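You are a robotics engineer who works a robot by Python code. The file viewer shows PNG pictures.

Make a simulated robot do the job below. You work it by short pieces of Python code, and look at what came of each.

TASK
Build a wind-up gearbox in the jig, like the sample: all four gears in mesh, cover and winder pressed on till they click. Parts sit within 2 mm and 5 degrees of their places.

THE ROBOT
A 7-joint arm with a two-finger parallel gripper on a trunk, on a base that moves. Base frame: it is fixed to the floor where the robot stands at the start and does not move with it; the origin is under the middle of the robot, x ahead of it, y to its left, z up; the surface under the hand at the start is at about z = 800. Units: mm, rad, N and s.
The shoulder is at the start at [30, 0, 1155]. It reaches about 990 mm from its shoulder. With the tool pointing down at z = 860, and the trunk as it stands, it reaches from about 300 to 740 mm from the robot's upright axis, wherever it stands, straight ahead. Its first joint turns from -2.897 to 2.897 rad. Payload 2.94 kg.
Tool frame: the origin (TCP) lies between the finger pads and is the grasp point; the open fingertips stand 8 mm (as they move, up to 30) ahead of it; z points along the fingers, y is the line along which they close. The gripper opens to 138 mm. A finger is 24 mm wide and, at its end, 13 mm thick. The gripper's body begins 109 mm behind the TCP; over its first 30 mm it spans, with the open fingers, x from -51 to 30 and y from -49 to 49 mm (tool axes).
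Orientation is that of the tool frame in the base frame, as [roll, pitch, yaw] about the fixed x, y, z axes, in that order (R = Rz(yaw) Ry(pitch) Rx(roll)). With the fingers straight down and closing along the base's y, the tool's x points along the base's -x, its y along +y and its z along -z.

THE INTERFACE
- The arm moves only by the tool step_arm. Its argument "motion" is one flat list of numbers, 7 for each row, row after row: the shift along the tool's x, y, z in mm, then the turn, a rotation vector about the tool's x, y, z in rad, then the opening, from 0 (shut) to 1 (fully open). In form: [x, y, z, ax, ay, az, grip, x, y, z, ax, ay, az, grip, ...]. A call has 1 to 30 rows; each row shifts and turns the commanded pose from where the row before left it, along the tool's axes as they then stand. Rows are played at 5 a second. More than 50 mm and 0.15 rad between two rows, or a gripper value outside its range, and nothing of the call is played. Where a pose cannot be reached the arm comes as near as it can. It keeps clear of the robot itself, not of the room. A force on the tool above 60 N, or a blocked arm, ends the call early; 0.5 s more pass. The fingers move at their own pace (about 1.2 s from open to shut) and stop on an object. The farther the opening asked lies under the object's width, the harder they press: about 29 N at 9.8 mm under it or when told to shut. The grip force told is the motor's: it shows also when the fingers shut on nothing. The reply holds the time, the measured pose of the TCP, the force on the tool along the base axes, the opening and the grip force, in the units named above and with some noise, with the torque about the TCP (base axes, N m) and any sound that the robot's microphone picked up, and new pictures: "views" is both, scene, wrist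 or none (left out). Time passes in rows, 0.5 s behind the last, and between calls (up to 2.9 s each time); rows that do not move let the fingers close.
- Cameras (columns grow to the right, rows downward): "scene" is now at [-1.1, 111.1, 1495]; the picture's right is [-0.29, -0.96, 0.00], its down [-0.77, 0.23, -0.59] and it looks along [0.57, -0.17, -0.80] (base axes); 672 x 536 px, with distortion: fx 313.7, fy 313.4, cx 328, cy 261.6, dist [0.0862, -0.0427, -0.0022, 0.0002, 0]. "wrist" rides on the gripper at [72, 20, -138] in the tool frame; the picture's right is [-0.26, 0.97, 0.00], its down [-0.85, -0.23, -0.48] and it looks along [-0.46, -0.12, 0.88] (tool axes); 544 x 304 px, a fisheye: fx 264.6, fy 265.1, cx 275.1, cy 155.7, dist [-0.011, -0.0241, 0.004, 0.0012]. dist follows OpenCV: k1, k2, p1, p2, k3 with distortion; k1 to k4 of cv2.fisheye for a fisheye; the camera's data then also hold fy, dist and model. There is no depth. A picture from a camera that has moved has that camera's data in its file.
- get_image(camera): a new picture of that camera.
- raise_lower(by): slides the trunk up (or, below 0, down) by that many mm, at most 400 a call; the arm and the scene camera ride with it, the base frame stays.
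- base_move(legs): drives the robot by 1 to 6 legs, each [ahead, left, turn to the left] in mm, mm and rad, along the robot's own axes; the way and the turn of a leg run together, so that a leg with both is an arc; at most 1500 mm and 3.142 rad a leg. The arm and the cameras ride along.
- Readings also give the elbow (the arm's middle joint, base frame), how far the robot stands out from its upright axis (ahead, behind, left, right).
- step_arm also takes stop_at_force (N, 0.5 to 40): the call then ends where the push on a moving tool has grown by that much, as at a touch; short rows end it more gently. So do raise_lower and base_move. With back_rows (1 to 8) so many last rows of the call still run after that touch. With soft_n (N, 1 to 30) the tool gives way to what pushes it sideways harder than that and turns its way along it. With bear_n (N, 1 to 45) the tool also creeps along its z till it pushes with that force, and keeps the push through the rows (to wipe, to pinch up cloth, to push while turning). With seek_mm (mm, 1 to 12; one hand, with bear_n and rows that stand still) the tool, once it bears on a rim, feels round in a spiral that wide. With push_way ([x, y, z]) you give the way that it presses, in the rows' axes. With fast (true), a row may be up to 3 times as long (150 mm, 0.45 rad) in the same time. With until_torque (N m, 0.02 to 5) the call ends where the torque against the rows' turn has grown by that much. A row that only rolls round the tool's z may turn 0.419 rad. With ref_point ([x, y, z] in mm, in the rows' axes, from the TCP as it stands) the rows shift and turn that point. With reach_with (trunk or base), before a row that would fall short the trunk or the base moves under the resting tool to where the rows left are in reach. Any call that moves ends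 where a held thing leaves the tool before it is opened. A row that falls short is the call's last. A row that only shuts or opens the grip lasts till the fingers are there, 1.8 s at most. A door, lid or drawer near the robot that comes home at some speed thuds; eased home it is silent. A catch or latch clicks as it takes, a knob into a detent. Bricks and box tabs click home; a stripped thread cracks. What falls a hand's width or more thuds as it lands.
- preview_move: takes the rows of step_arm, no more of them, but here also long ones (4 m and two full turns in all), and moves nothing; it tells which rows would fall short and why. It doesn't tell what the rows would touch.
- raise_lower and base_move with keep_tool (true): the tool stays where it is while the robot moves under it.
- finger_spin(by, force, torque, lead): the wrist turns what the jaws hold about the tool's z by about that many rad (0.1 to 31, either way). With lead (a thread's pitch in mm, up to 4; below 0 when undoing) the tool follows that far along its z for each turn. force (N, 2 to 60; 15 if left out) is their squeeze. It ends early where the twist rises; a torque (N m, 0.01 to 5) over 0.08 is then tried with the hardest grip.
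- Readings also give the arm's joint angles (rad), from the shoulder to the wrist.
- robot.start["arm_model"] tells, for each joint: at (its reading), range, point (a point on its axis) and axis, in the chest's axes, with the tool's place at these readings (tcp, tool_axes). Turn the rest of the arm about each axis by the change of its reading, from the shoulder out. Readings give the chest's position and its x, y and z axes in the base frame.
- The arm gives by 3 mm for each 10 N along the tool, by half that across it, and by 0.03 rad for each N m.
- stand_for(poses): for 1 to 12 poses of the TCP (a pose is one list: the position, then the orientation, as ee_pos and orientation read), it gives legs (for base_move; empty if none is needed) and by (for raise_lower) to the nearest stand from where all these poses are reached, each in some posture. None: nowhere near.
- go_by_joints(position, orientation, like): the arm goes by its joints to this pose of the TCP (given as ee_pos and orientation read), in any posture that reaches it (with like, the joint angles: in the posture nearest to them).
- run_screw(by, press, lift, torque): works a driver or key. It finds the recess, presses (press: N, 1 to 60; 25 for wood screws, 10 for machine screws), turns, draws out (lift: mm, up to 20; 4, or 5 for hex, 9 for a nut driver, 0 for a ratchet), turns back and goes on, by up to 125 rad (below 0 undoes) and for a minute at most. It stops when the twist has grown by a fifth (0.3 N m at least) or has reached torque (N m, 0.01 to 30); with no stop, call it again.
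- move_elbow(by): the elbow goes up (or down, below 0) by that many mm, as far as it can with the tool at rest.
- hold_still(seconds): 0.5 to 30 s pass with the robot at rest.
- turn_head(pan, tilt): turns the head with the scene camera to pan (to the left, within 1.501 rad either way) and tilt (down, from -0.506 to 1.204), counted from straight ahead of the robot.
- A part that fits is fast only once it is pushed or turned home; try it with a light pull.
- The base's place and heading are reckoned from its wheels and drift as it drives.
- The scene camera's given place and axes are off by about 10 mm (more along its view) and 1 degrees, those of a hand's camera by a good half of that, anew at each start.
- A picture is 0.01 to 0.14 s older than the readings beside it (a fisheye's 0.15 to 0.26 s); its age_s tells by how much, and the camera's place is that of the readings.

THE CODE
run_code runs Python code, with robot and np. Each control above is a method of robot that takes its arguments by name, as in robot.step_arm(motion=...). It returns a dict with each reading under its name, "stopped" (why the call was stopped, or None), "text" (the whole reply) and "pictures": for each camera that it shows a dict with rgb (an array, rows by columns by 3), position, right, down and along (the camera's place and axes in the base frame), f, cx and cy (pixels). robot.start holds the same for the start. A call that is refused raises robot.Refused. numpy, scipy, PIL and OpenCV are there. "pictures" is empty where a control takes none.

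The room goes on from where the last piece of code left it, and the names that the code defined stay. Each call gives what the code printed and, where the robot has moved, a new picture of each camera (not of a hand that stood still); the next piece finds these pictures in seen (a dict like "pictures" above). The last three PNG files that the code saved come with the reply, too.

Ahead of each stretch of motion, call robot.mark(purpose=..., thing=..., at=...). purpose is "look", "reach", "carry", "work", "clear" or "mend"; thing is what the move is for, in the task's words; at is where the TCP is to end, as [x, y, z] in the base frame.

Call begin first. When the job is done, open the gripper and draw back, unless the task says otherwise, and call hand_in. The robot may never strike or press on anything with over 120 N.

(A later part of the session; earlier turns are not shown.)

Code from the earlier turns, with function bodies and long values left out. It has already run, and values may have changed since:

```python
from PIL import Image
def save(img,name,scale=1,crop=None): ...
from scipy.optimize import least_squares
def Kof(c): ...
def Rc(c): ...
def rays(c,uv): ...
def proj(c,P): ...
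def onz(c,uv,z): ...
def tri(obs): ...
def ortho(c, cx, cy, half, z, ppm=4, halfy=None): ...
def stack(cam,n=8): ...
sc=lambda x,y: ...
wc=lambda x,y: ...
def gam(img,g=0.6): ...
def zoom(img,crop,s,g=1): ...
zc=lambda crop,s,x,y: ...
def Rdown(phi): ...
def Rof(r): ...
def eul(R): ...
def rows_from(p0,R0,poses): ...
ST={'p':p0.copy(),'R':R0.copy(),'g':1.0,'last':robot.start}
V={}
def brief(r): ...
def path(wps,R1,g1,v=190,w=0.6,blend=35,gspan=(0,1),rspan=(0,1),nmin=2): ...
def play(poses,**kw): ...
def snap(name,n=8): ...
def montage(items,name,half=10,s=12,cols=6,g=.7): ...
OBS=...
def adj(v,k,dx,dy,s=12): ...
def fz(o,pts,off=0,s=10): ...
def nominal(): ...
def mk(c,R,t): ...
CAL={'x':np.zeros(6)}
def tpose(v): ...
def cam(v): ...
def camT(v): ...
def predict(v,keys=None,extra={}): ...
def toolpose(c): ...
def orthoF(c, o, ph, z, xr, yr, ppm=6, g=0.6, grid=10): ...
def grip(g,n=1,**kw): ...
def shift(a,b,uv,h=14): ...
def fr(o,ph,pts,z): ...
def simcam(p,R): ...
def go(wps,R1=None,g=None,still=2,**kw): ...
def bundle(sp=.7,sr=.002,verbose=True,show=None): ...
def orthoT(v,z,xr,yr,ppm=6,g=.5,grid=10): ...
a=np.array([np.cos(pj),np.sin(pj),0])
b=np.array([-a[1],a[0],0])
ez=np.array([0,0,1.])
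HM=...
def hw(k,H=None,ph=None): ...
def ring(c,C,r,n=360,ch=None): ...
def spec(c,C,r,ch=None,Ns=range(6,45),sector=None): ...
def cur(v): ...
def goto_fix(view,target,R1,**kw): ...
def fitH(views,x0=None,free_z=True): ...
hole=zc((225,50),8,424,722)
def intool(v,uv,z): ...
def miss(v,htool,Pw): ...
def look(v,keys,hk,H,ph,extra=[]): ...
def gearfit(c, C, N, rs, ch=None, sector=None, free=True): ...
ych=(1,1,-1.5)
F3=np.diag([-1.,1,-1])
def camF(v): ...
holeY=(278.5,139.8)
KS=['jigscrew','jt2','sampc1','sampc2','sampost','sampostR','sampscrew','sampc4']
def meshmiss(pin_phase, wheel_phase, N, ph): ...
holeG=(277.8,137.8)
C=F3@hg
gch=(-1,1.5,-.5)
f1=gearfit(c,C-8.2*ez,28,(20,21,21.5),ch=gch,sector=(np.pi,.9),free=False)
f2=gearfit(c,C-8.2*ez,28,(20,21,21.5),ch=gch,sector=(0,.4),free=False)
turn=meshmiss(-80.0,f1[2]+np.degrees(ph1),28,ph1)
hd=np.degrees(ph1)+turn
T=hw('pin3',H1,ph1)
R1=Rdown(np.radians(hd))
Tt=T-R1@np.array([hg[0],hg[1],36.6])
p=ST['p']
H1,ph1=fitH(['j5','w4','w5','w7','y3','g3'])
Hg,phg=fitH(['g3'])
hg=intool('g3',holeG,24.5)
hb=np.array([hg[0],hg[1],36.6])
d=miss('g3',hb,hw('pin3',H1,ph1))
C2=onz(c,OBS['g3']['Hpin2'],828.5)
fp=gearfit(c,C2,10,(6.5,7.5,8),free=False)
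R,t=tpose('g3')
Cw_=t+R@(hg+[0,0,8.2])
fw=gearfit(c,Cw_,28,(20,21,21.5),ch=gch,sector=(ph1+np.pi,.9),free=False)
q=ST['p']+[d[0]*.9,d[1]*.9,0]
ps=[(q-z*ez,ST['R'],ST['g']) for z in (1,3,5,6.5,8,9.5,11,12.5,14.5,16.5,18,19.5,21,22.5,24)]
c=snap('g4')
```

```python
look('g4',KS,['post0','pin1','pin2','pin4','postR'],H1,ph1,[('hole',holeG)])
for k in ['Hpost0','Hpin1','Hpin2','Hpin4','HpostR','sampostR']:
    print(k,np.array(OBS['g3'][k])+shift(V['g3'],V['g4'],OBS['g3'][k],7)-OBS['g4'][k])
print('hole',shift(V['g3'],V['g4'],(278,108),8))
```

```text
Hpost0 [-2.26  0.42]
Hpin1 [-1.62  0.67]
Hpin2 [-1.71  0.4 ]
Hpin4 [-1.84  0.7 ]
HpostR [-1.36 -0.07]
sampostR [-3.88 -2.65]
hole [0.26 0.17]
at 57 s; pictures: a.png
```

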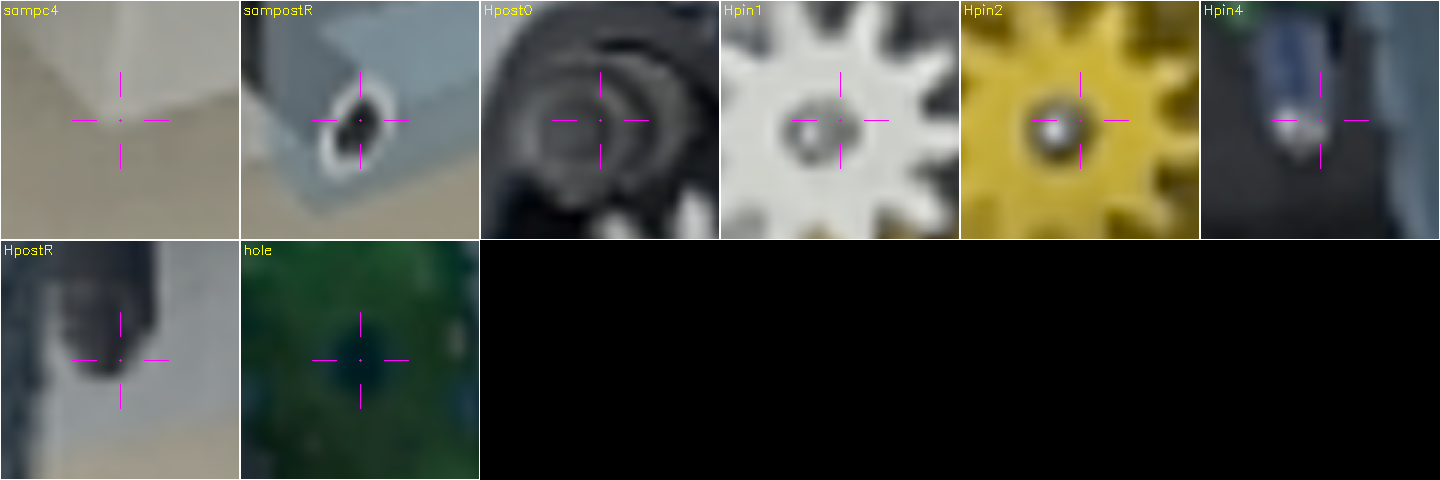

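```python
for k,d_ in {'sampc4':(-10,12),'sampostR':(-2,9),'Hpost0':(-24,10),'Hpin1':(-20,11),'Hpin2':(-20,8),'Hpin4':(-20,12),'HpostR':(-15,4)}.items(): adj('g4',k,*d_)
bundle(verbose=False);H1,ph1=fitH(['j5','w4','w5','w7','y3','g3','g4']);print(CAL['dv']['g4'])
Hg,phg=fitH(['g4'])
d=miss('g4',hb,hw('pin3',H1,ph1));miss('g4',hb,hw('pin3',Hg,phg))
print({k:CAL['P'][k] for k in CAL['P'] if k[0]=='H'})
for k in HM: 
    if 'H'+k in CAL['P']:
        e=CAL['P']['H'+k]-H1;print(k,e@a,e@b,e[2],HM[k])
R,t=tpose('g4');print('tool tilt',R[:,2]@a,R[:,2]@b)
for v in ['y3','g3','g4','w5']:
    R,t=tpose(v);print(v,R[:,2]@a,R[:,2]@b)
```

```text
H [ 516.4  -292.88  808.11] -76.96297896588398 res [ 0.48  0.08 -0.37  0.2   0.06  0.28 -0.23 -0.61 -0.51  0.02  0.11 -0.06 -0.01  0.34 -0.14  0.07 -0.1  -0.31  0.11  0.14 -0.25  0.12  0.1   0.26 -0.44 -0.24
 -0.2  -0.12 -0.2  -0.17 -0.36 -0.2  -0.25 -0.23  0.18 -0.27  0.39 -0.38  0.26 -0.29  0.23  0.5   0.22 -0.24 -0.1  -0.31  0.35 -0.35  0.43  0.04  0.04  0.24
  0.01  0.3  -0.23 -0.19  0.03  0.16  0.24 -0.03 -0.08  0.44  0.04  0.1  -0.02 -0.05  0.03  0.25  0.21 -0.07 -0.16  0.57]
[ 1.05  0.42 -0.46  0.22  0.36 -0.19]
H [ 516.36 -292.89  807.72] -76.94616078319318 res [ 0.03  0.09 -0.04 -0.11  0.    0.11  0.17 -0.34 -0.17  0.26]
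missing (world) [-0.36  0.19 -1.25] along/left -0.27262046666270373 -0.3103460265270987
missing (world) [-0.39  0.19 -1.64] along/left -0.2771410862885905 -0.3312360698811339
{'Hpin1': array([ 516.59, -292.74,  825.14]), 'Hpin2': array([ 522.23, -317.44,  829.06]), 'Hpin3': array([ 528.78, -346.87,  831.24]), 'Hpin4': array([ 535.81, -376.74,  837.1 ]), 'Hpost0': array([ 511.52, -271.73,  843.43]), 'HpostR': array([ 524.87, -402.72,  846.55])}
post0 -21.709454162420815 0.07706253103978801 35.32650544014723 [-21.6   0.   35. ]
pin1 -0.0912283308383953 0.21555570889637063 17.031086297929846 [ 0.    0.   15.84]
pin2 25.244974966311727 0.06815324116204297 20.95372682343168 [25.68  0.   19.93]
pin3 55.38849243764321 -0.2726581902589237 23.13069762298801 [54.7   0.   23.66]
pin4 86.07097635921058 -0.25453898392307184 28.99111782342493 [86.37  0.   28.54]
postR 108.87124913588458 -16.831866552040005 38.44199748576773 [110.49 -16.97  37.06]
tool tilt 0.005358217491808895 0.002944248499856351
y3 0.00307247971271424 0.0034941395464497624
g3 0.004981343620066006 0.001996047129774254
g4 0.005358217491808895 0.002944248499856351
w5 -0.0009392825121368024 0.005067473797068757
at 57 s; pictures: none, as the robot has not moved
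```

```python
for k,d_ in {'jigscrew':(12,-2),'jt2':(10,0),'sampc1':(8,4),'sampc2':(8,8),'sampc4':(2,6),'sampost':(2,4),'sampostR':(5,6),'sampscrew':(16,4),'Hpost0':(-6,0),'Hpin2':(2,8),'Hpin3':(0,6),'Hpin4':(-2,6),'HpostR':(0,0)}.items(): adj('w6',k,*d_)
look('y4',KS,['post0','pin1','pin2','pin3','postR'],H1,ph1,[('hole',holeY)])
```

```text
at 57 s; pictures: a.png
```

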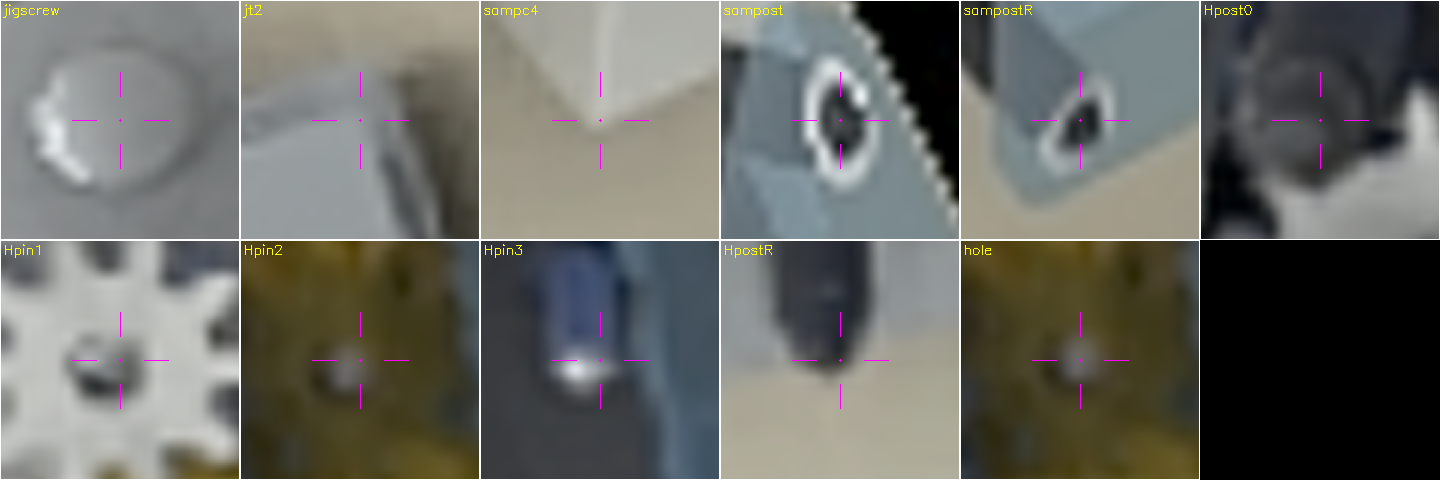

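```python
for k,d_ in {'jigscrew':(-4,-2),'jt2':(0,2),'sampc4':(-2,8),'sampost':(2,3),'sampostR':(-1,4),'Hpost0':(-16,4),'Hpin1':(-14,6),'Hpin2':(-14,8),'Hpin3':(-14,10),'HpostR':(-12,4)}.items(): adj('y4',k,*d_)
bundle(verbose=False);ALLV=['j5','w4','w5','w6','w7','y3','y4','g3','g4'];
import io,contextlib
def quiet(f,*a_,**k):
    with contextlib.redirect_stdout(io.StringIO()): return f(*a_,**k)
H1,ph1=quiet(fitH,ALLV);print(H1,np.degrees(ph1))
for v,hl,z,pn in [('w6',np.array(hole)+[.4,.1],23.5,'pin1'),('y4',holeY,24.5,'pin2'),('g4',holeG,24.5,'pin3')]:
    h=intool(v,hl,z);print(v);miss(v,[h[0],h[1],z+12],hw(pn,H1,ph1))
for k in HM: 
    if 'H'+k in CAL['P']:
        e=CAL['P']['H'+k]-H1;print(k,np.array([e@a,e@b,e[2]]),HM[k])
# mean image residual of each axle, as a shift in mm at the model's height
for k in HM:
    es=[(onz(cam(v),OBS[v]['H'+k],hw(k,H1,ph1)[2])-hw(k,H1,ph1)) for v in ALLV if 'H'+k in OBS[v]];print(k,np.array([[e@a,e@b] for e in es]).T)
```

```text
[ 516.26 -292.87  808.3 ] -76.93350853181612
w6
missing (world) [0.01 0.93 6.79] along/left -0.9039597457300554 0.22472535453688894
y4
missing (world) [-0.05 -0.13 11.07] along/left 0.11321540637721252 -0.08282668829967531
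g4
missing (world) [-0.35  0.21 -1.27] along/left -0.2823511946334878 -0.28869889019126177
post0 [-21.68   0.03  35.05] [-21.6   0.   35. ]
pin1 [-0.02  0.13 16.44] [ 0.    0.   15.84]
pin2 [25.09  0.11 21.45] [25.68  0.   19.93]
pin3 [55.13 -0.23 23.48] [54.7   0.   23.66]
pin4 [85.93 -0.22 29.13] [86.37  0.   28.54]
postR [109.23 -16.88  37.94] [110.49 -16.97  37.06]
post0 [[-0.14 -0.05 -0.2  -0.25  0.21  0.07  0.   -0.17 -0.05]
 [-0.27  0.24  0.08 -0.24  0.24 -0.1  -0.06  0.04 -0.01]]
pin1 [[-0.07  0.21  0.09  0.18  0.04]
 [ 0.32  0.07 -0.12  0.11 -0.  ]]
pin2 [[-0.24  0.28  0.38  0.18  0.14 -0.13 -0.19]
 [ 0.02  0.33  0.09 -0.13 -0.17 -0.    0.02]]
pin3 [[ 0.53  0.3   0.14  0.55  0.27  0.15  0.23]
 [ 0.02  0.08  0.17  0.06 -0.37 -0.32 -0.24]]
pin4 [[ 0.06 -0.27  0.22  0.28  0.24 -0.24 -0.06 -0.02]
 [ 0.39 -0.03  0.14 -0.03 -0.27 -0.31 -0.21 -0.19]]
postL [[-0.02]
 [-0.15]]
postR [[-0.42 -0.2   0.32 -0.27 -0.84 -0.41 -0.29 -0.48 -0.6 ]
 [ 0.08  0.32  0.25  0.29 -0.02  0.06 -0.    0.17  0.26]]
at 57 s; pictures: none, as the robot has not moved
```

```python
q=ST['p']-0.3*b
r=play([(q,ST['R'],ST['g'])]*3 if False else [(ST['p'],ST['R'],ST['g'])]*3,bear_n=7,seek_mm=2)
c=snap('g5')
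Image.fromarray(zoom(c['rgb'],(215,20,345,210),6,.6)).save('c.png')
```

```text
t 74.8 pos [528.5, -347.2, 858.3] ori [3.135, 0.002, 1.812] F [3.3, 0.3, 5.1] M [-0.03, -0.13, 0.0] w 16.7 gf 29.1 stopped None
  | mean force: [0.54, 1.2, 6.56] | joints allow a turn about the tool's z of: [2.793, -4.189] | the tool went since the first touch: [-0.6, -0.1, -0.1]
  err [  0.4   1.2 -11.8] rot mrad [-0.35 -6.88 -4.66]
g5 cam in tool [  71.95   20.02 -139.32] along [-459.63 -123.31  879.53]
at 75 s; pictures: scene, wrist, c.png
```

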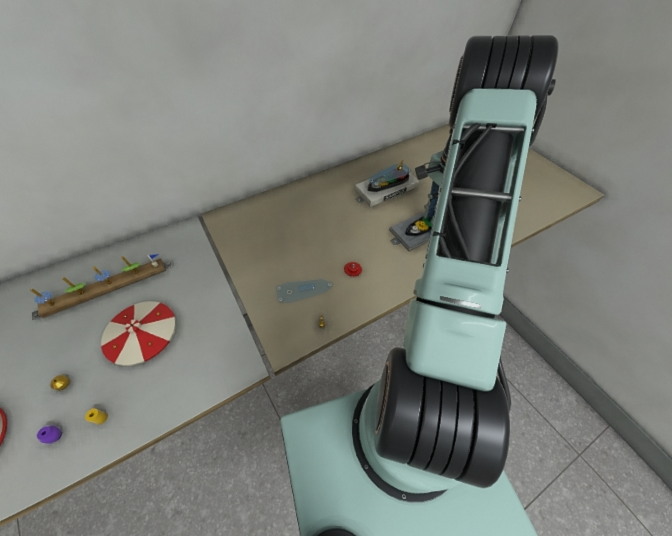

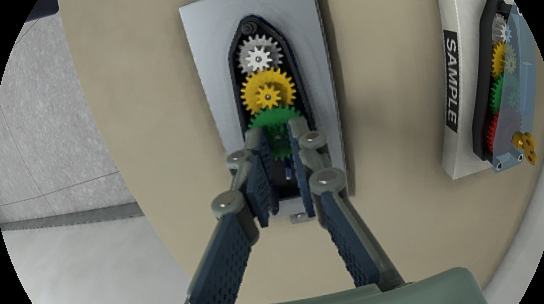

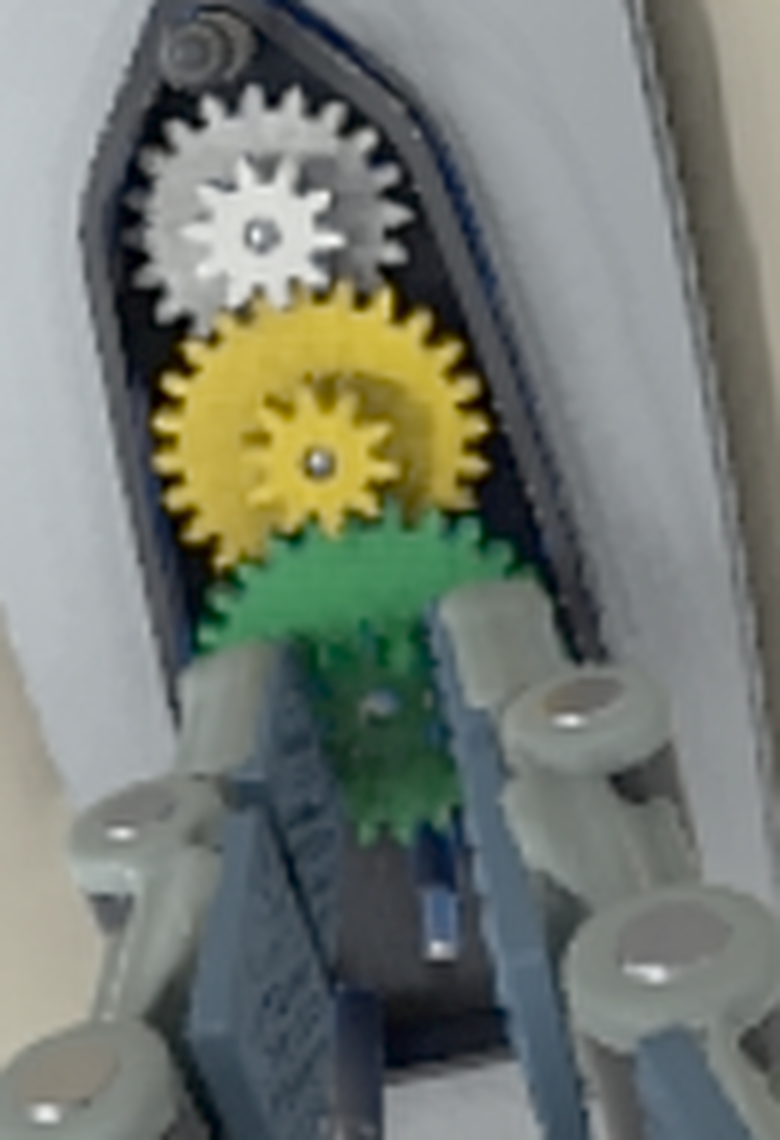

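```python
robot.mark(purpose='clear',thing='green gear',at=[float(x) for x in ST['p']+[0,0,32]])
p=ST['p'];R=ST['R']
play([(p+1.5*ez,R,.15),(p+2.5*ez,R,.2),(p+4*ez,R,.22),(p+11*ez,R,.25),(p+23*ez,R,.28),(p+32*ez,R,.3),(p+34*ez,R,.3),(p+34*ez,R,.3)])
c=snap('g6')
look('g6',KS,['post0','pin1','pin2','pin3','pin4','postR'],H1,ph1)
Image.fromarray(zoom(c['rgb'],(215,20,345,210),6,.6)).save('c.png')
```

```text
t 76.4 pos [526.0, -347.1, 889.2] ori [3.138, 0.0, 1.82] F [0.4, 0.5, 0.3] M [-0.03, -0.01, -0.01] w 41.1 gf 0.1 stopped None
  | joints allow a turn about the tool's z of: [2.793, -4.189]
  err [-2.5  0.1 -3.1] rot mrad [ 0.88 -3.48  3.34]
g6 cam in tool [  70.4    19.04 -138.93] along [-457.32 -126.46  880.25]
at 76 s; pictures: scene, wrist, a.png, c.png
```

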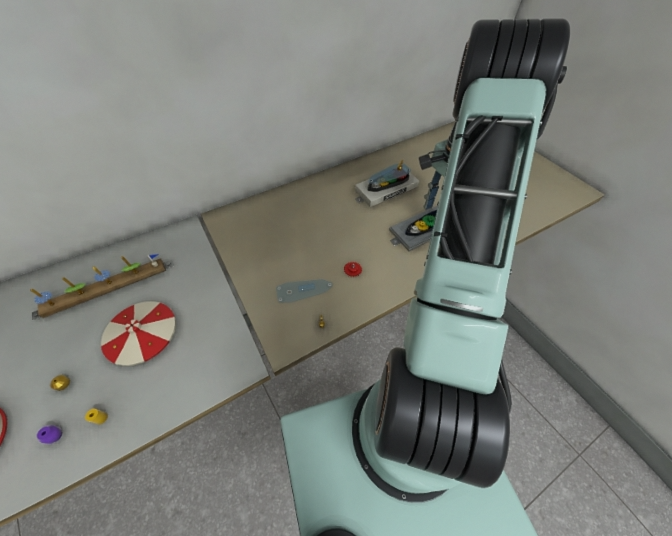

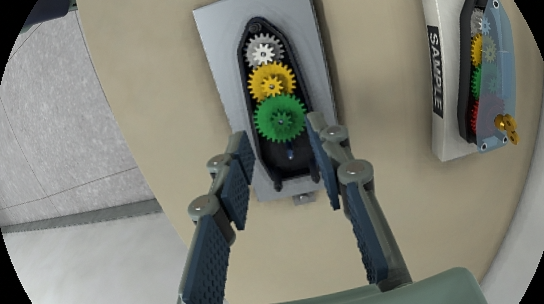

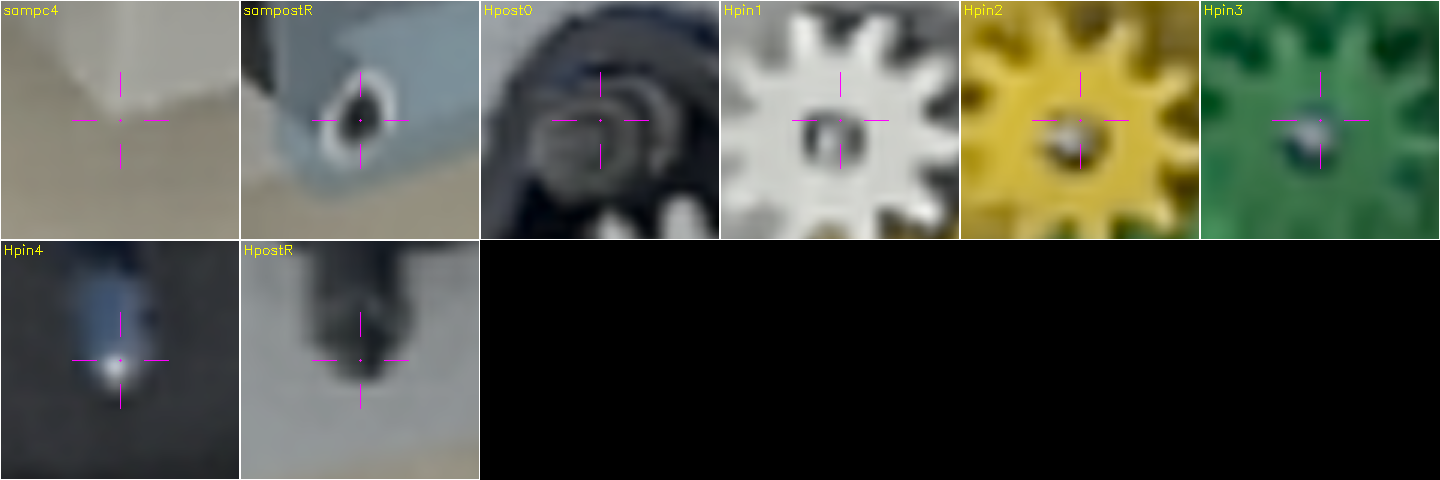

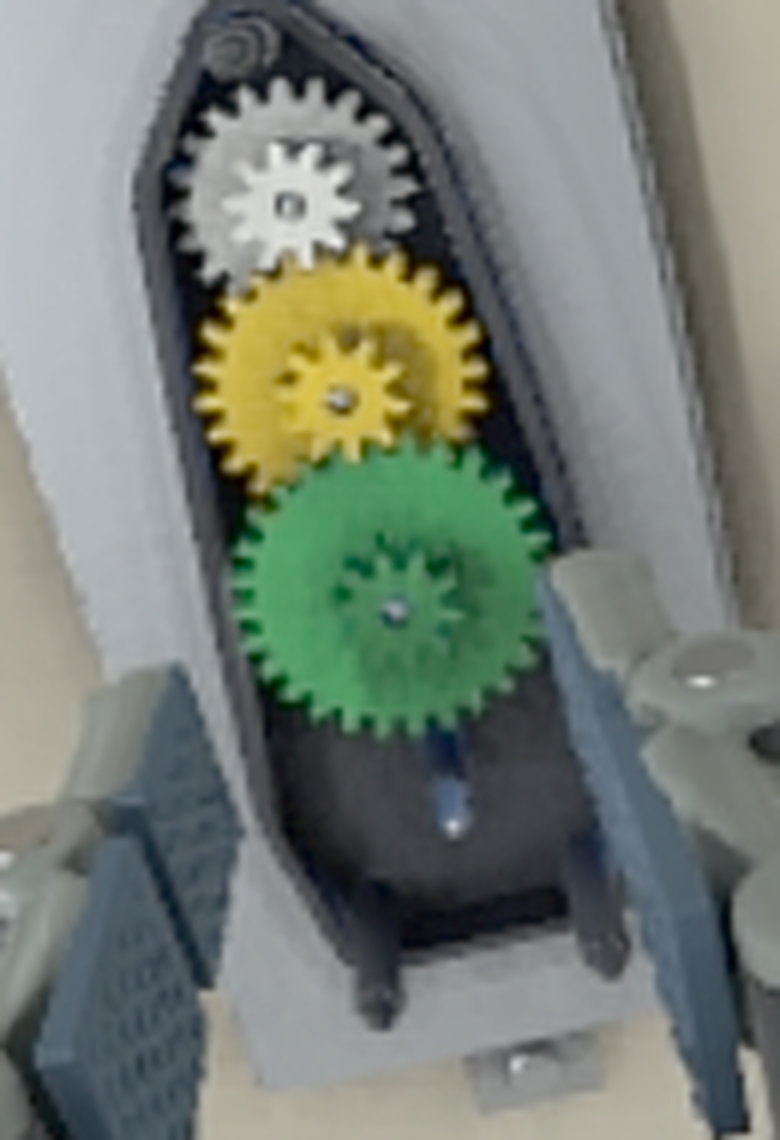

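```python
def retire(views,pre):
    for v in views:
        OBS[v]={(pre+k[1:] if k[0]=='H' else k):u for k,u in OBS[v].items()}
retire(ALLV,'A')
for k,d_ in {'sampc4':(0,-2),'sampostR':(0,-2),'Hpost0':(-16,24),'Hpin1':(-8,20),'Hpin2':(-6,20),'Hpin3':(-9,20),'Hpin4':(-4,10),'HpostR':(2,6)}.items(): adj('g6',k,*d_)
OBS['g6']['HpostL']=zc((215,20),6,607,968)
bundle(verbose=False)
HM['pin2'][0]=25.7;HM['pin3'][0]=54.8
H1,ph1=fitH(['g6']);ST['p']=cur('g6').copy()
c=cam('g6');C3=onz(c,OBS['g6']['Hpin3'],832.8);print(C3)
print('green pinion',gearfit(c,C3,10,(6.5,7.5,8),free=False),gearfit(c,C3,10,(6.5,7.5,8),sector=(ph1+np.pi,2),free=False),'wheel',gearfit(c,C3-8.2*ez,28,(20,21,21.5),ch=gch))
rch=(1.5,-1,-.5)
OBS['g2']={'cov1':(89.7,52.0),'sampc1':(399.5,226),'sampc2':(479.5,208)};OBS.pop('g2')
for v in ['w1','w3','g2','h2','h4','0']:
    print(v,spec(cam(v),np.array([444.3,-80.5,802.3]),24,ch=rch)[0],gearfit(cam(v),np.array([444.3,-80.5,802.3]),32,(23,24,24.5),ch=rch))
Cr=np.array([444.3,-80.5,0])
for z in (810.3,):
  Image.fromarray(np.vstack([np.hstack([orthoF(cam(v),Cr,0,z,(-28,28),(-28,28),8,.8,5) for v in ['w1','w3','g2']]) for z in (802.3,810.3,822)])).save('c.png')
```

```text
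H [ 515.49 -294.51  807.01] -76.56045194487909 res [ 0.2   0.24 -0.23  0.12 -0.23 -0.16  0.22 -0.45 -0.04 -0.13  0.29  0.44 -0.21 -0.04]
[ 527.99 -347.34  832.8 ]
green pinion (array([ 527.99, -347.34]), np.float64(5.9), np.float64(-4.42)) (array([ 527.99, -347.34]), np.float64(8.1), np.float64(-4.72)) wheel (array([ 528.06, -347.35]), np.float64(6.0), np.float64(-5.43))
w1 (32, np.float64(4.7), np.float64(-1.5)) (array([444.46, -80.98]), np.float64(4.9), np.float64(-1.56))
w3 (33, np.float64(3.5), np.float64(-4.6)) (array([443.94, -81.3 ]), np.float64(4.8), np.float64(-1.35))
g2 (33, np.float64(4.4), np.float64(-3.2)) (array([444.71, -81.25]), np.float64(6.3), np.float64(-1.43))
h2 (8, np.float64(2.1), np.float64(14.7)) (array([446.05, -80.52]), np.float64(1.2), np.float64(-1.21))
h4 (9, np.float64(3.0), np.float64(-4.5)) (array([445.93, -80.03]), np.float64(1.5), np.float64(-1.4))
0 (8, np.float64(1.1), np.float64(-19.1)) (array([444.93, -80.95]), np.float64(0.4), np.float64(-1.56))
at 76 s; pictures: c.png
```

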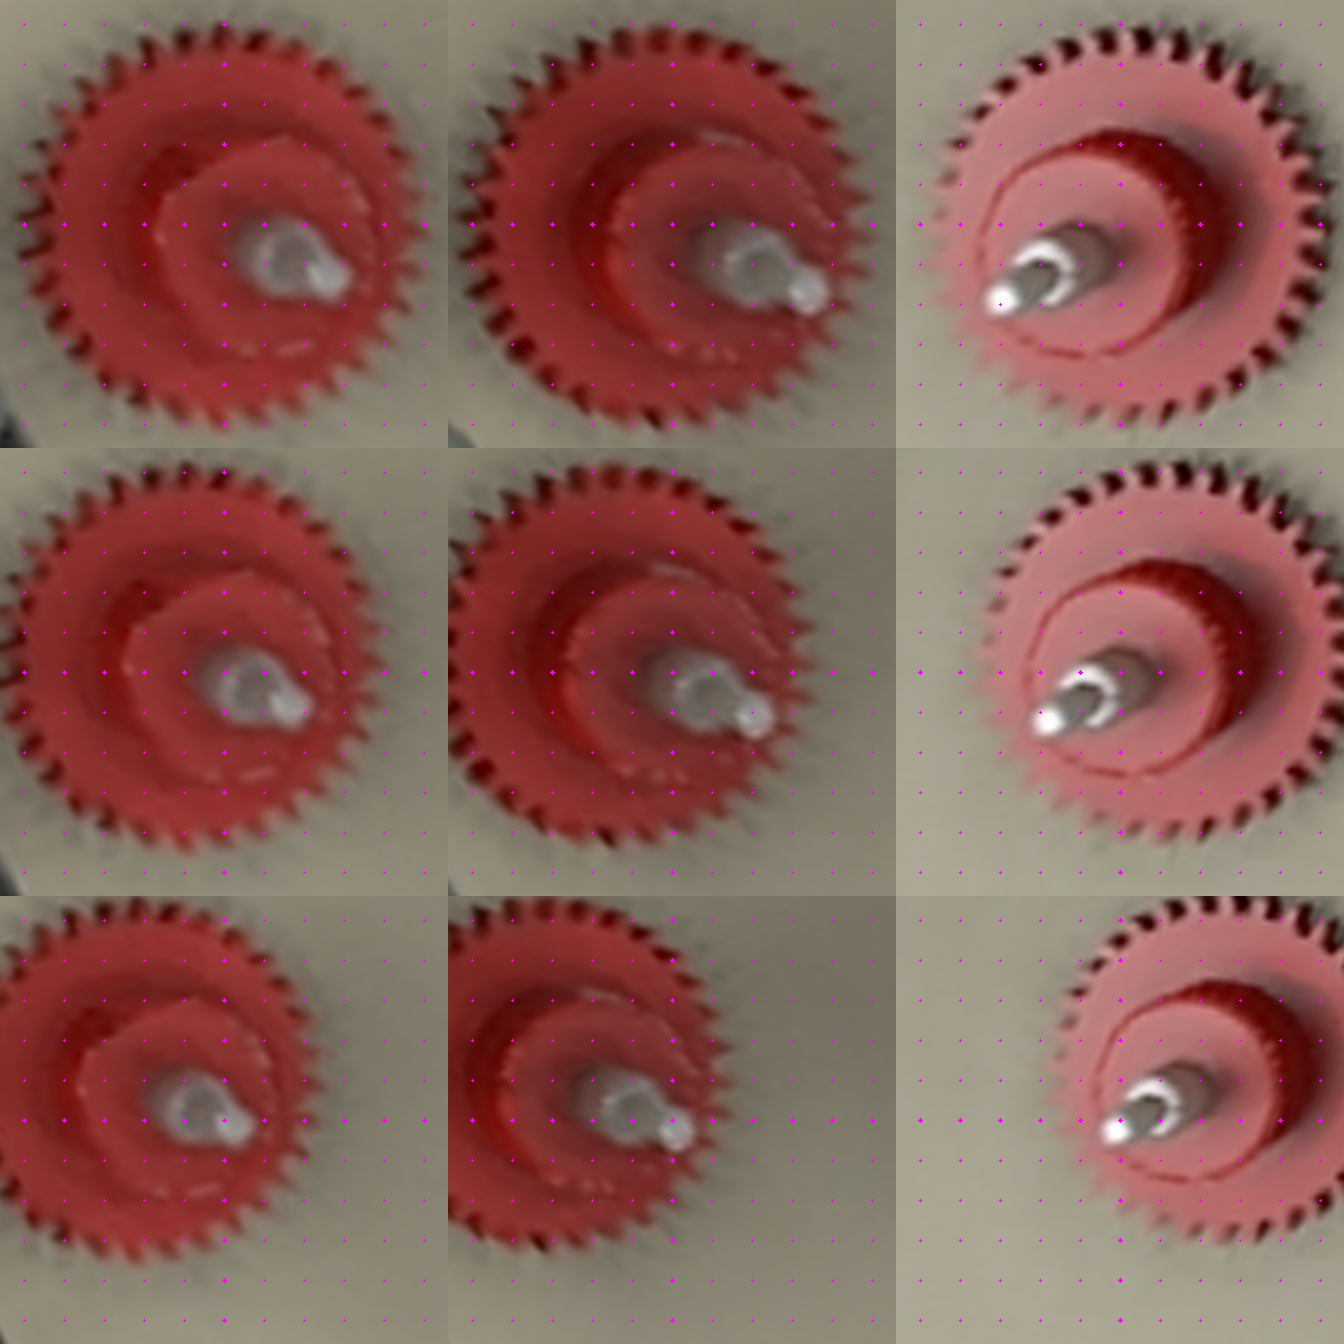

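```python
Cr=np.array([444.5,-81.1,810.7])
robot.mark(purpose='reach',thing='red gear',at=[444.5,-81.1,835.5])
q=np.array([Cr[0],Cr[1],835.8])
go([(q[0]+4,q[1]-14,895),q+[0,0,28],q],Rdown(np.radians(-63.35)),0.28,v=160,blend=40,still=1)
c=snap('r1');R,t=tpose('r1');print('expected in tool',R.T@(Cr-t))
Image.fromarray(zoom(c['rgb'],(225,85,345,200),9,.7)).save('c.png')
```

```text
t 79.8 pos [444.1, -80.4, 834.9] ori [-3.139, 0.003, 2.034] F [0.7, 0.1, 0.3] M [0.03, -0.01, 0.01] w 39.5 gf 0.1 stopped None
  | joints allow a turn about the tool's z of: [3.142, -4.887]
  err [-0.4  0.7 -0.9] rot mrad [-3.84  0.98 -1.93]
r1 cam in tool [  69.89   19.33 -139.86] along [-457.69 -122.33  880.7 ]
expected in tool [ 0.02 -0.15 24.87]
at 80 s; pictures: scene, wrist, c.png
```

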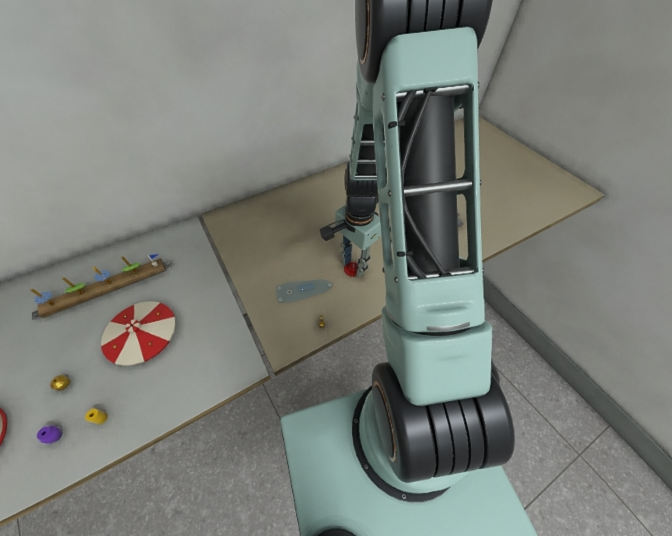

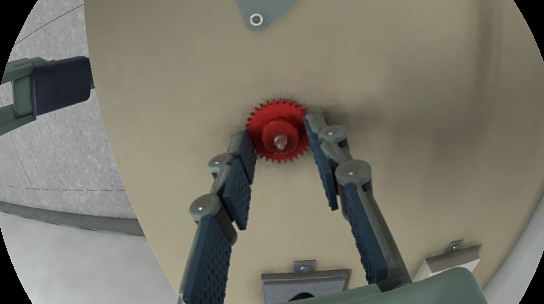

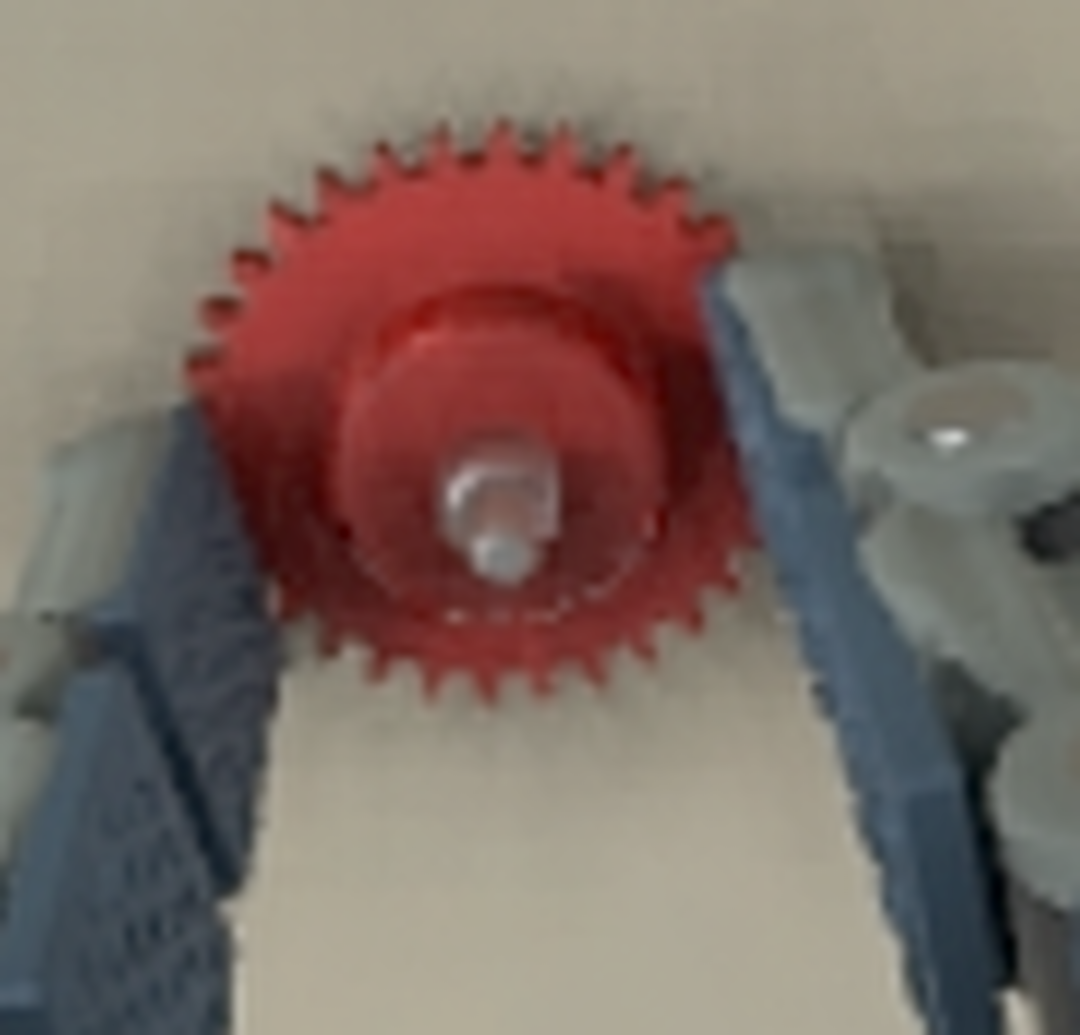

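```python
grip(0.09,2)
c=snap('r2')
Image.fromarray(zoom(c['rgb'],(225,85,345,200),9,.7)).save('c.png')
predict('r2',['cov1','jigscrew','jb1','jt2','sampscrew','sampc1','sampc2'])
pegR=zc((225,85),9,497,558)
montage([(k,V['r2'],u) for k,u in OBS['r2'].items()]+[('peg',c,pegR)],'a.png')
for v in ['r1','r2']:
    for z in (32,33): print(v,z,gearfit(camF(v),[0,0,-z],32,(23,24,24.5),ch=rch))
```

```text
t 80.8 pos [443.9, -80.9, 834.9] ori [-3.139, 0.003, 2.034] F [-0.2, -0.7, 0.5] M [-0.04, -0.01, -0.01] w 26.0 gf 29.3 stopped None
  | mean force: [-0.19, -0.14, 0.02] | joints allow a turn about the tool's z of: [3.142, -4.887]
  err [-0.6  0.2 -0.9] rot mrad [-3.84  0.98 -1.93]
r2 cam in tool [  69.98   19.37 -139.86] along [-457.73 -122.46  880.7 ]
r1 32 (array([-1.7 ,  1.12]), np.float64(7.6), np.float64(-5.49))
r1 33 (array([-1.27,  1.03]), np.float64(7.7), np.float64(-5.49))
r2 32 (array([-1.67, -0.11]), np.float64(7.0), np.float64(-5.07))
r2 33 (array([-1.24, -0.22]), np.float64(7.1), np.float64(-5.07))
at 81 s; pictures: scene, wrist, c.png, a.png
```

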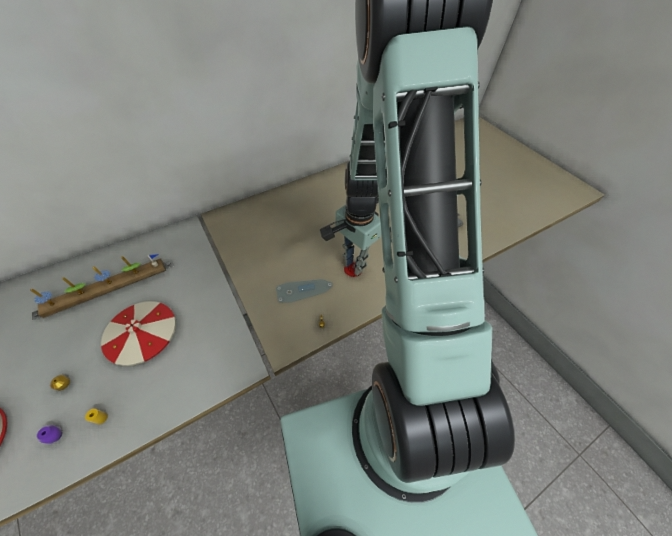

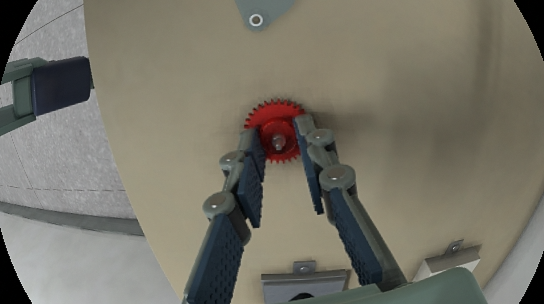

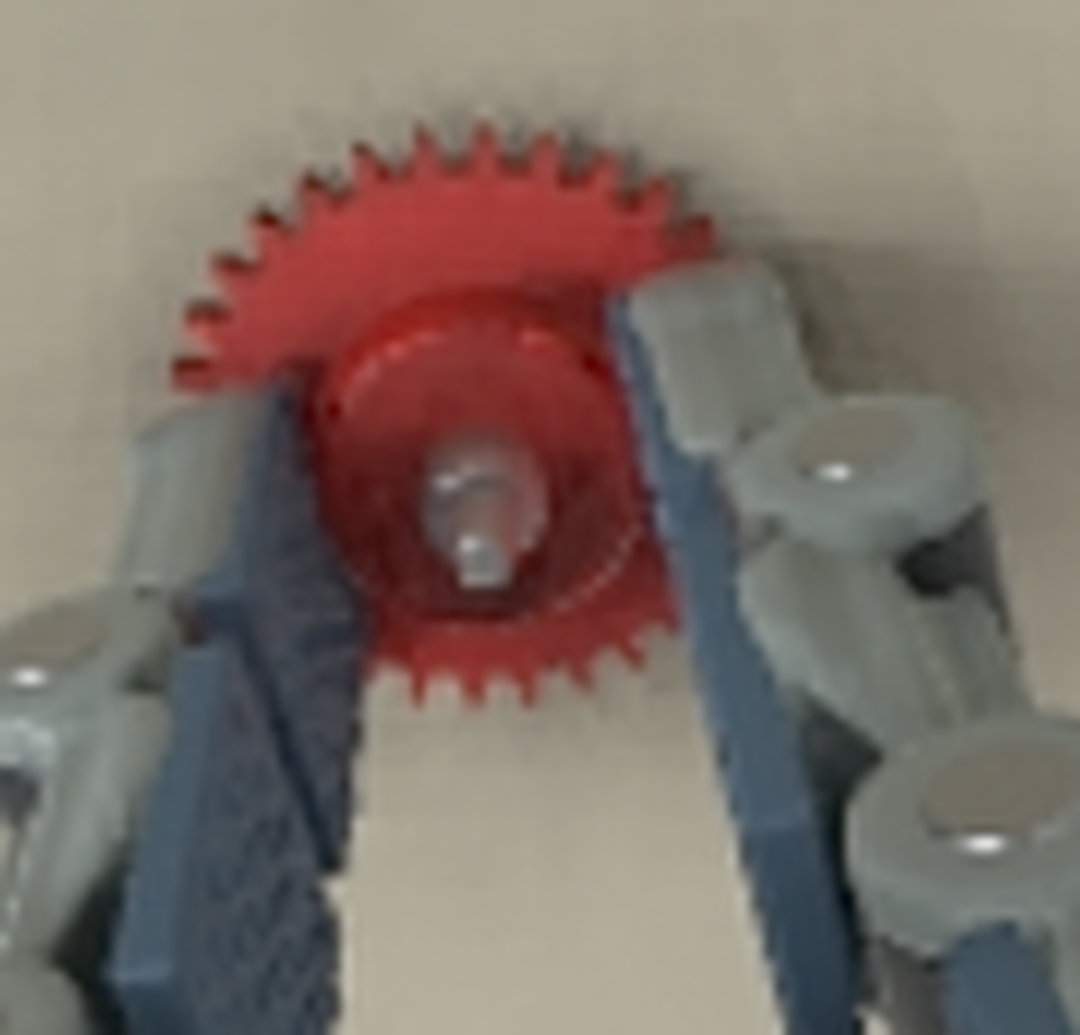

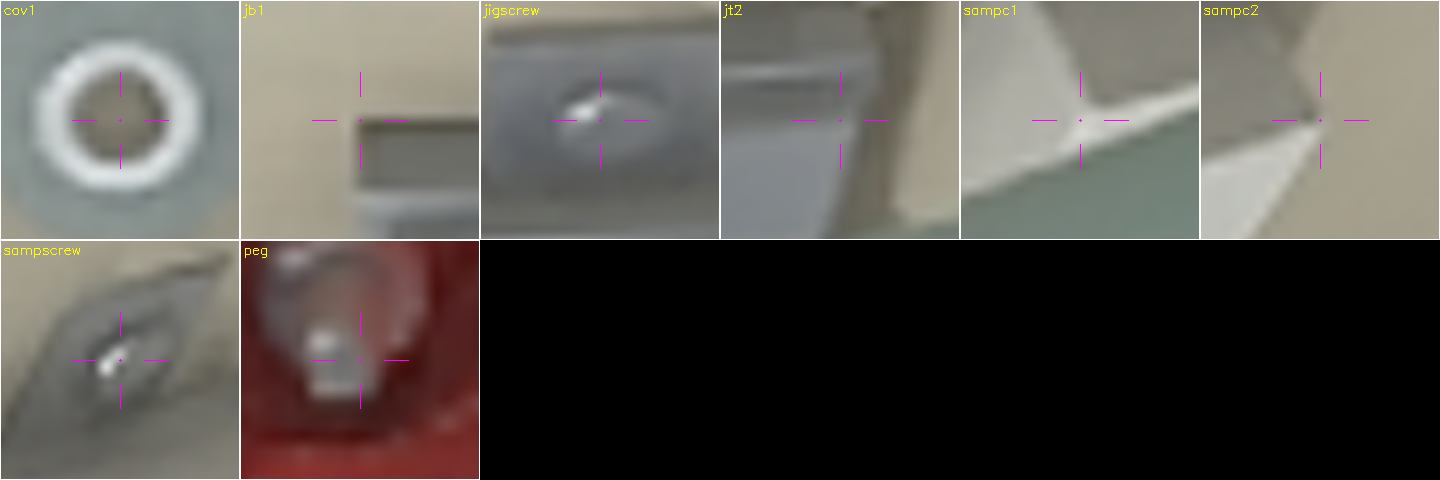

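```python
for k,d_ in {'cov1':(-2,-3),'jb1':(-5,-2),'jigscrew':(8,0),'jt2':(6,0),'sampc1':(2,-2),'sampc2':(2,2),'sampscrew':(2,2)}.items(): adj('r2',k,*d_)
bundle(verbose=False);print(CAL['dv']['r2'],cur('r2'))
c=camF('r2')
def circ(Q):
    s=least_squares(lambda x:np.hypot(Q[:,0]-x[0],Q[:,1]-x[1])-x[2],[Q[:,0].mean(),Q[:,1].mean(),10]);return s.x,s.fun
rim=[zc((225,85),9,*q) for q in [(405,338),(365,370),(332,410),(535,337),(575,360),(640,520),(620,562),(590,592),(555,612),(450,622)]]
print(circ(onz(c,rim,-25)))
pegR=(pegR[0]-17/12,pegR[1]+4/12);print('peg',onz(c,pegR,-13))
c1=camF('r1');rim=[zc((225,85),9,*q) for q in [(425,340),(385,362),(345,420),(345,535),(450,618),(500,622),(565,607),(620,575),(650,525),(663,470),(630,375),(560,332)]]
print(circ(onz(c1,rim,-25)),onz(c1,zc((225,85),9,498,560),-13))
Image.fromarray(np.hstack([orthoF(c,(0,0),0,-z,(-28,28),(-28,28),12,.7,5) for z in (25,33)])).save('c.png')
```

```text
[-0.08 -0.19 -0.04 -0.19  0.44 -0.1 ] [444.37 -81.66 835.53]
(array([-0.96, -0.35, 12.68]), array([ 0.42, -0.02, -0.01, -0.11, -0.4 ,  0.07,  0.2 ,  0.15,  0.04, -0.35]))
peg [ -0.42  -0.37 -13.  ]
(array([-1.05,  1.11, 12.64]), array([-0.15,  0.07, -0.14,  0.11,  0.14, -0.03, -0.15,  0.14, -0.19, -0.06,  0.25,  0.02])) [ -0.23   0.6  -13.  ]
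at 81 s; pictures: c.png
```

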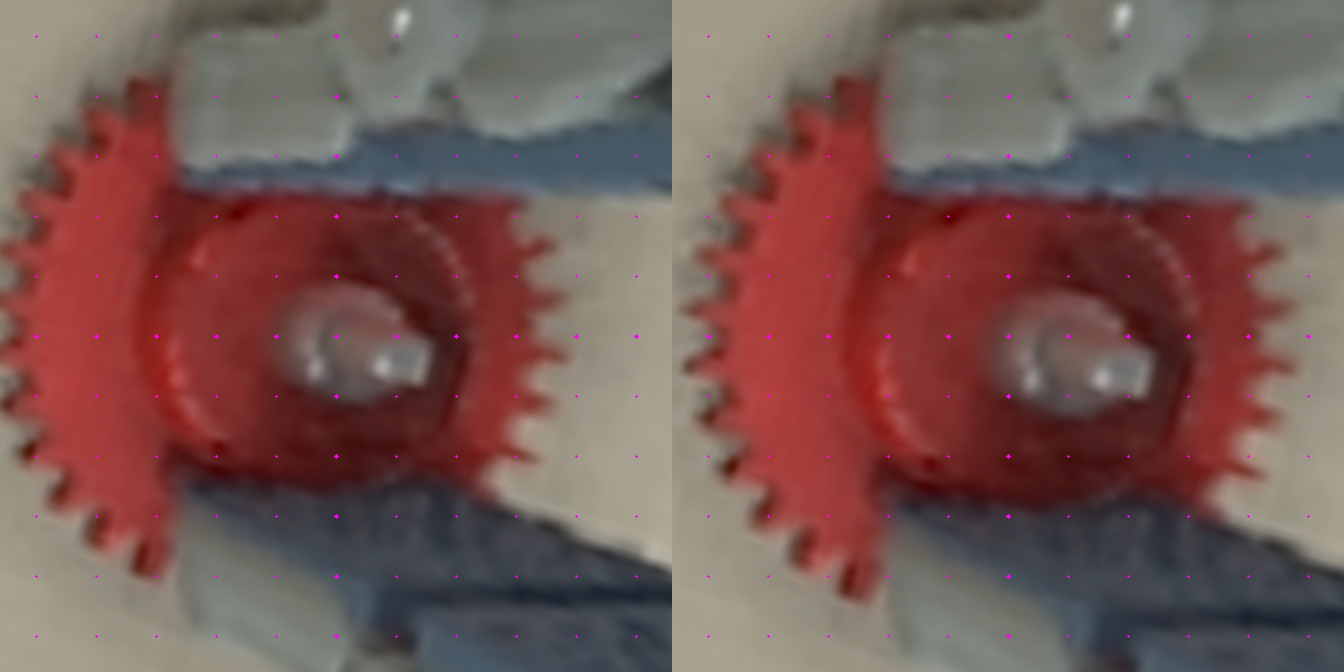

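```python
hr=np.array([.9,-.3,37.])
H1,ph1=fitH(['g6'])
turn=meshmiss(-4.55,-5.07+np.degrees(ph1),32,ph1);hd=np.degrees(ph1)+turn;print('heading',hd)
T=hw('pin4',H1,ph1);R1=Rdown(np.radians(hd));Tt=T-R1@hr;print(T,Tt)
robot.mark(purpose='carry',thing='red gear to the fourth axle',at=[float(Tt[0]),float(Tt[1]),862.5])
p=ST['p'];q=np.array([Tt[0],Tt[1],885.5])
go([(p[0]+2,p[1]-5,896),(q[0]-3,q[1]+10,906),q],R1,v=180,rspan=(.1,.9),blend=40)
c=snap('r3')
look('r3',KS,['post0','pin1','pin2','pin3','postL','postR'],H1,ph1,[('peg',pegR)])
Image.fromarray(zoom(c['rgb'],(205,0,345,200),6,.6)).save('c.png')
```

```text
H [ 515.5  -294.47  807.03] -76.58041227077328 res [ 0.19  0.24 -0.23  0.12 -0.23 -0.16  0.22 -0.45 -0.04 -0.13  0.29  0.44 -0.21 -0.04]
heading -77.14491610538994
[ 535.55 -378.48  835.57] [ 536.04 -379.29  872.57]
t 84.1 pos [534.4, -379.7, 884.8] ori [3.134, 0.002, 1.8] F [0.8, 0.8, -0.4] M [0.01, -0.03, -0.03] w 26.0 gf 29.0 stopped None
  | mean force: [0.39, -0.25, -0.86] | joints allow a turn about the tool's z of: [2.793, -4.189]
  err [-1.64 -0.41 -0.7 ] rot mrad [-0.24 -7.85  4.85]
r3 cam in tool [  69.97   21.25 -139.68] along [-458.97 -126.49  879.48]
at 84 s; pictures: scene, wrist, a.png, c.png
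```

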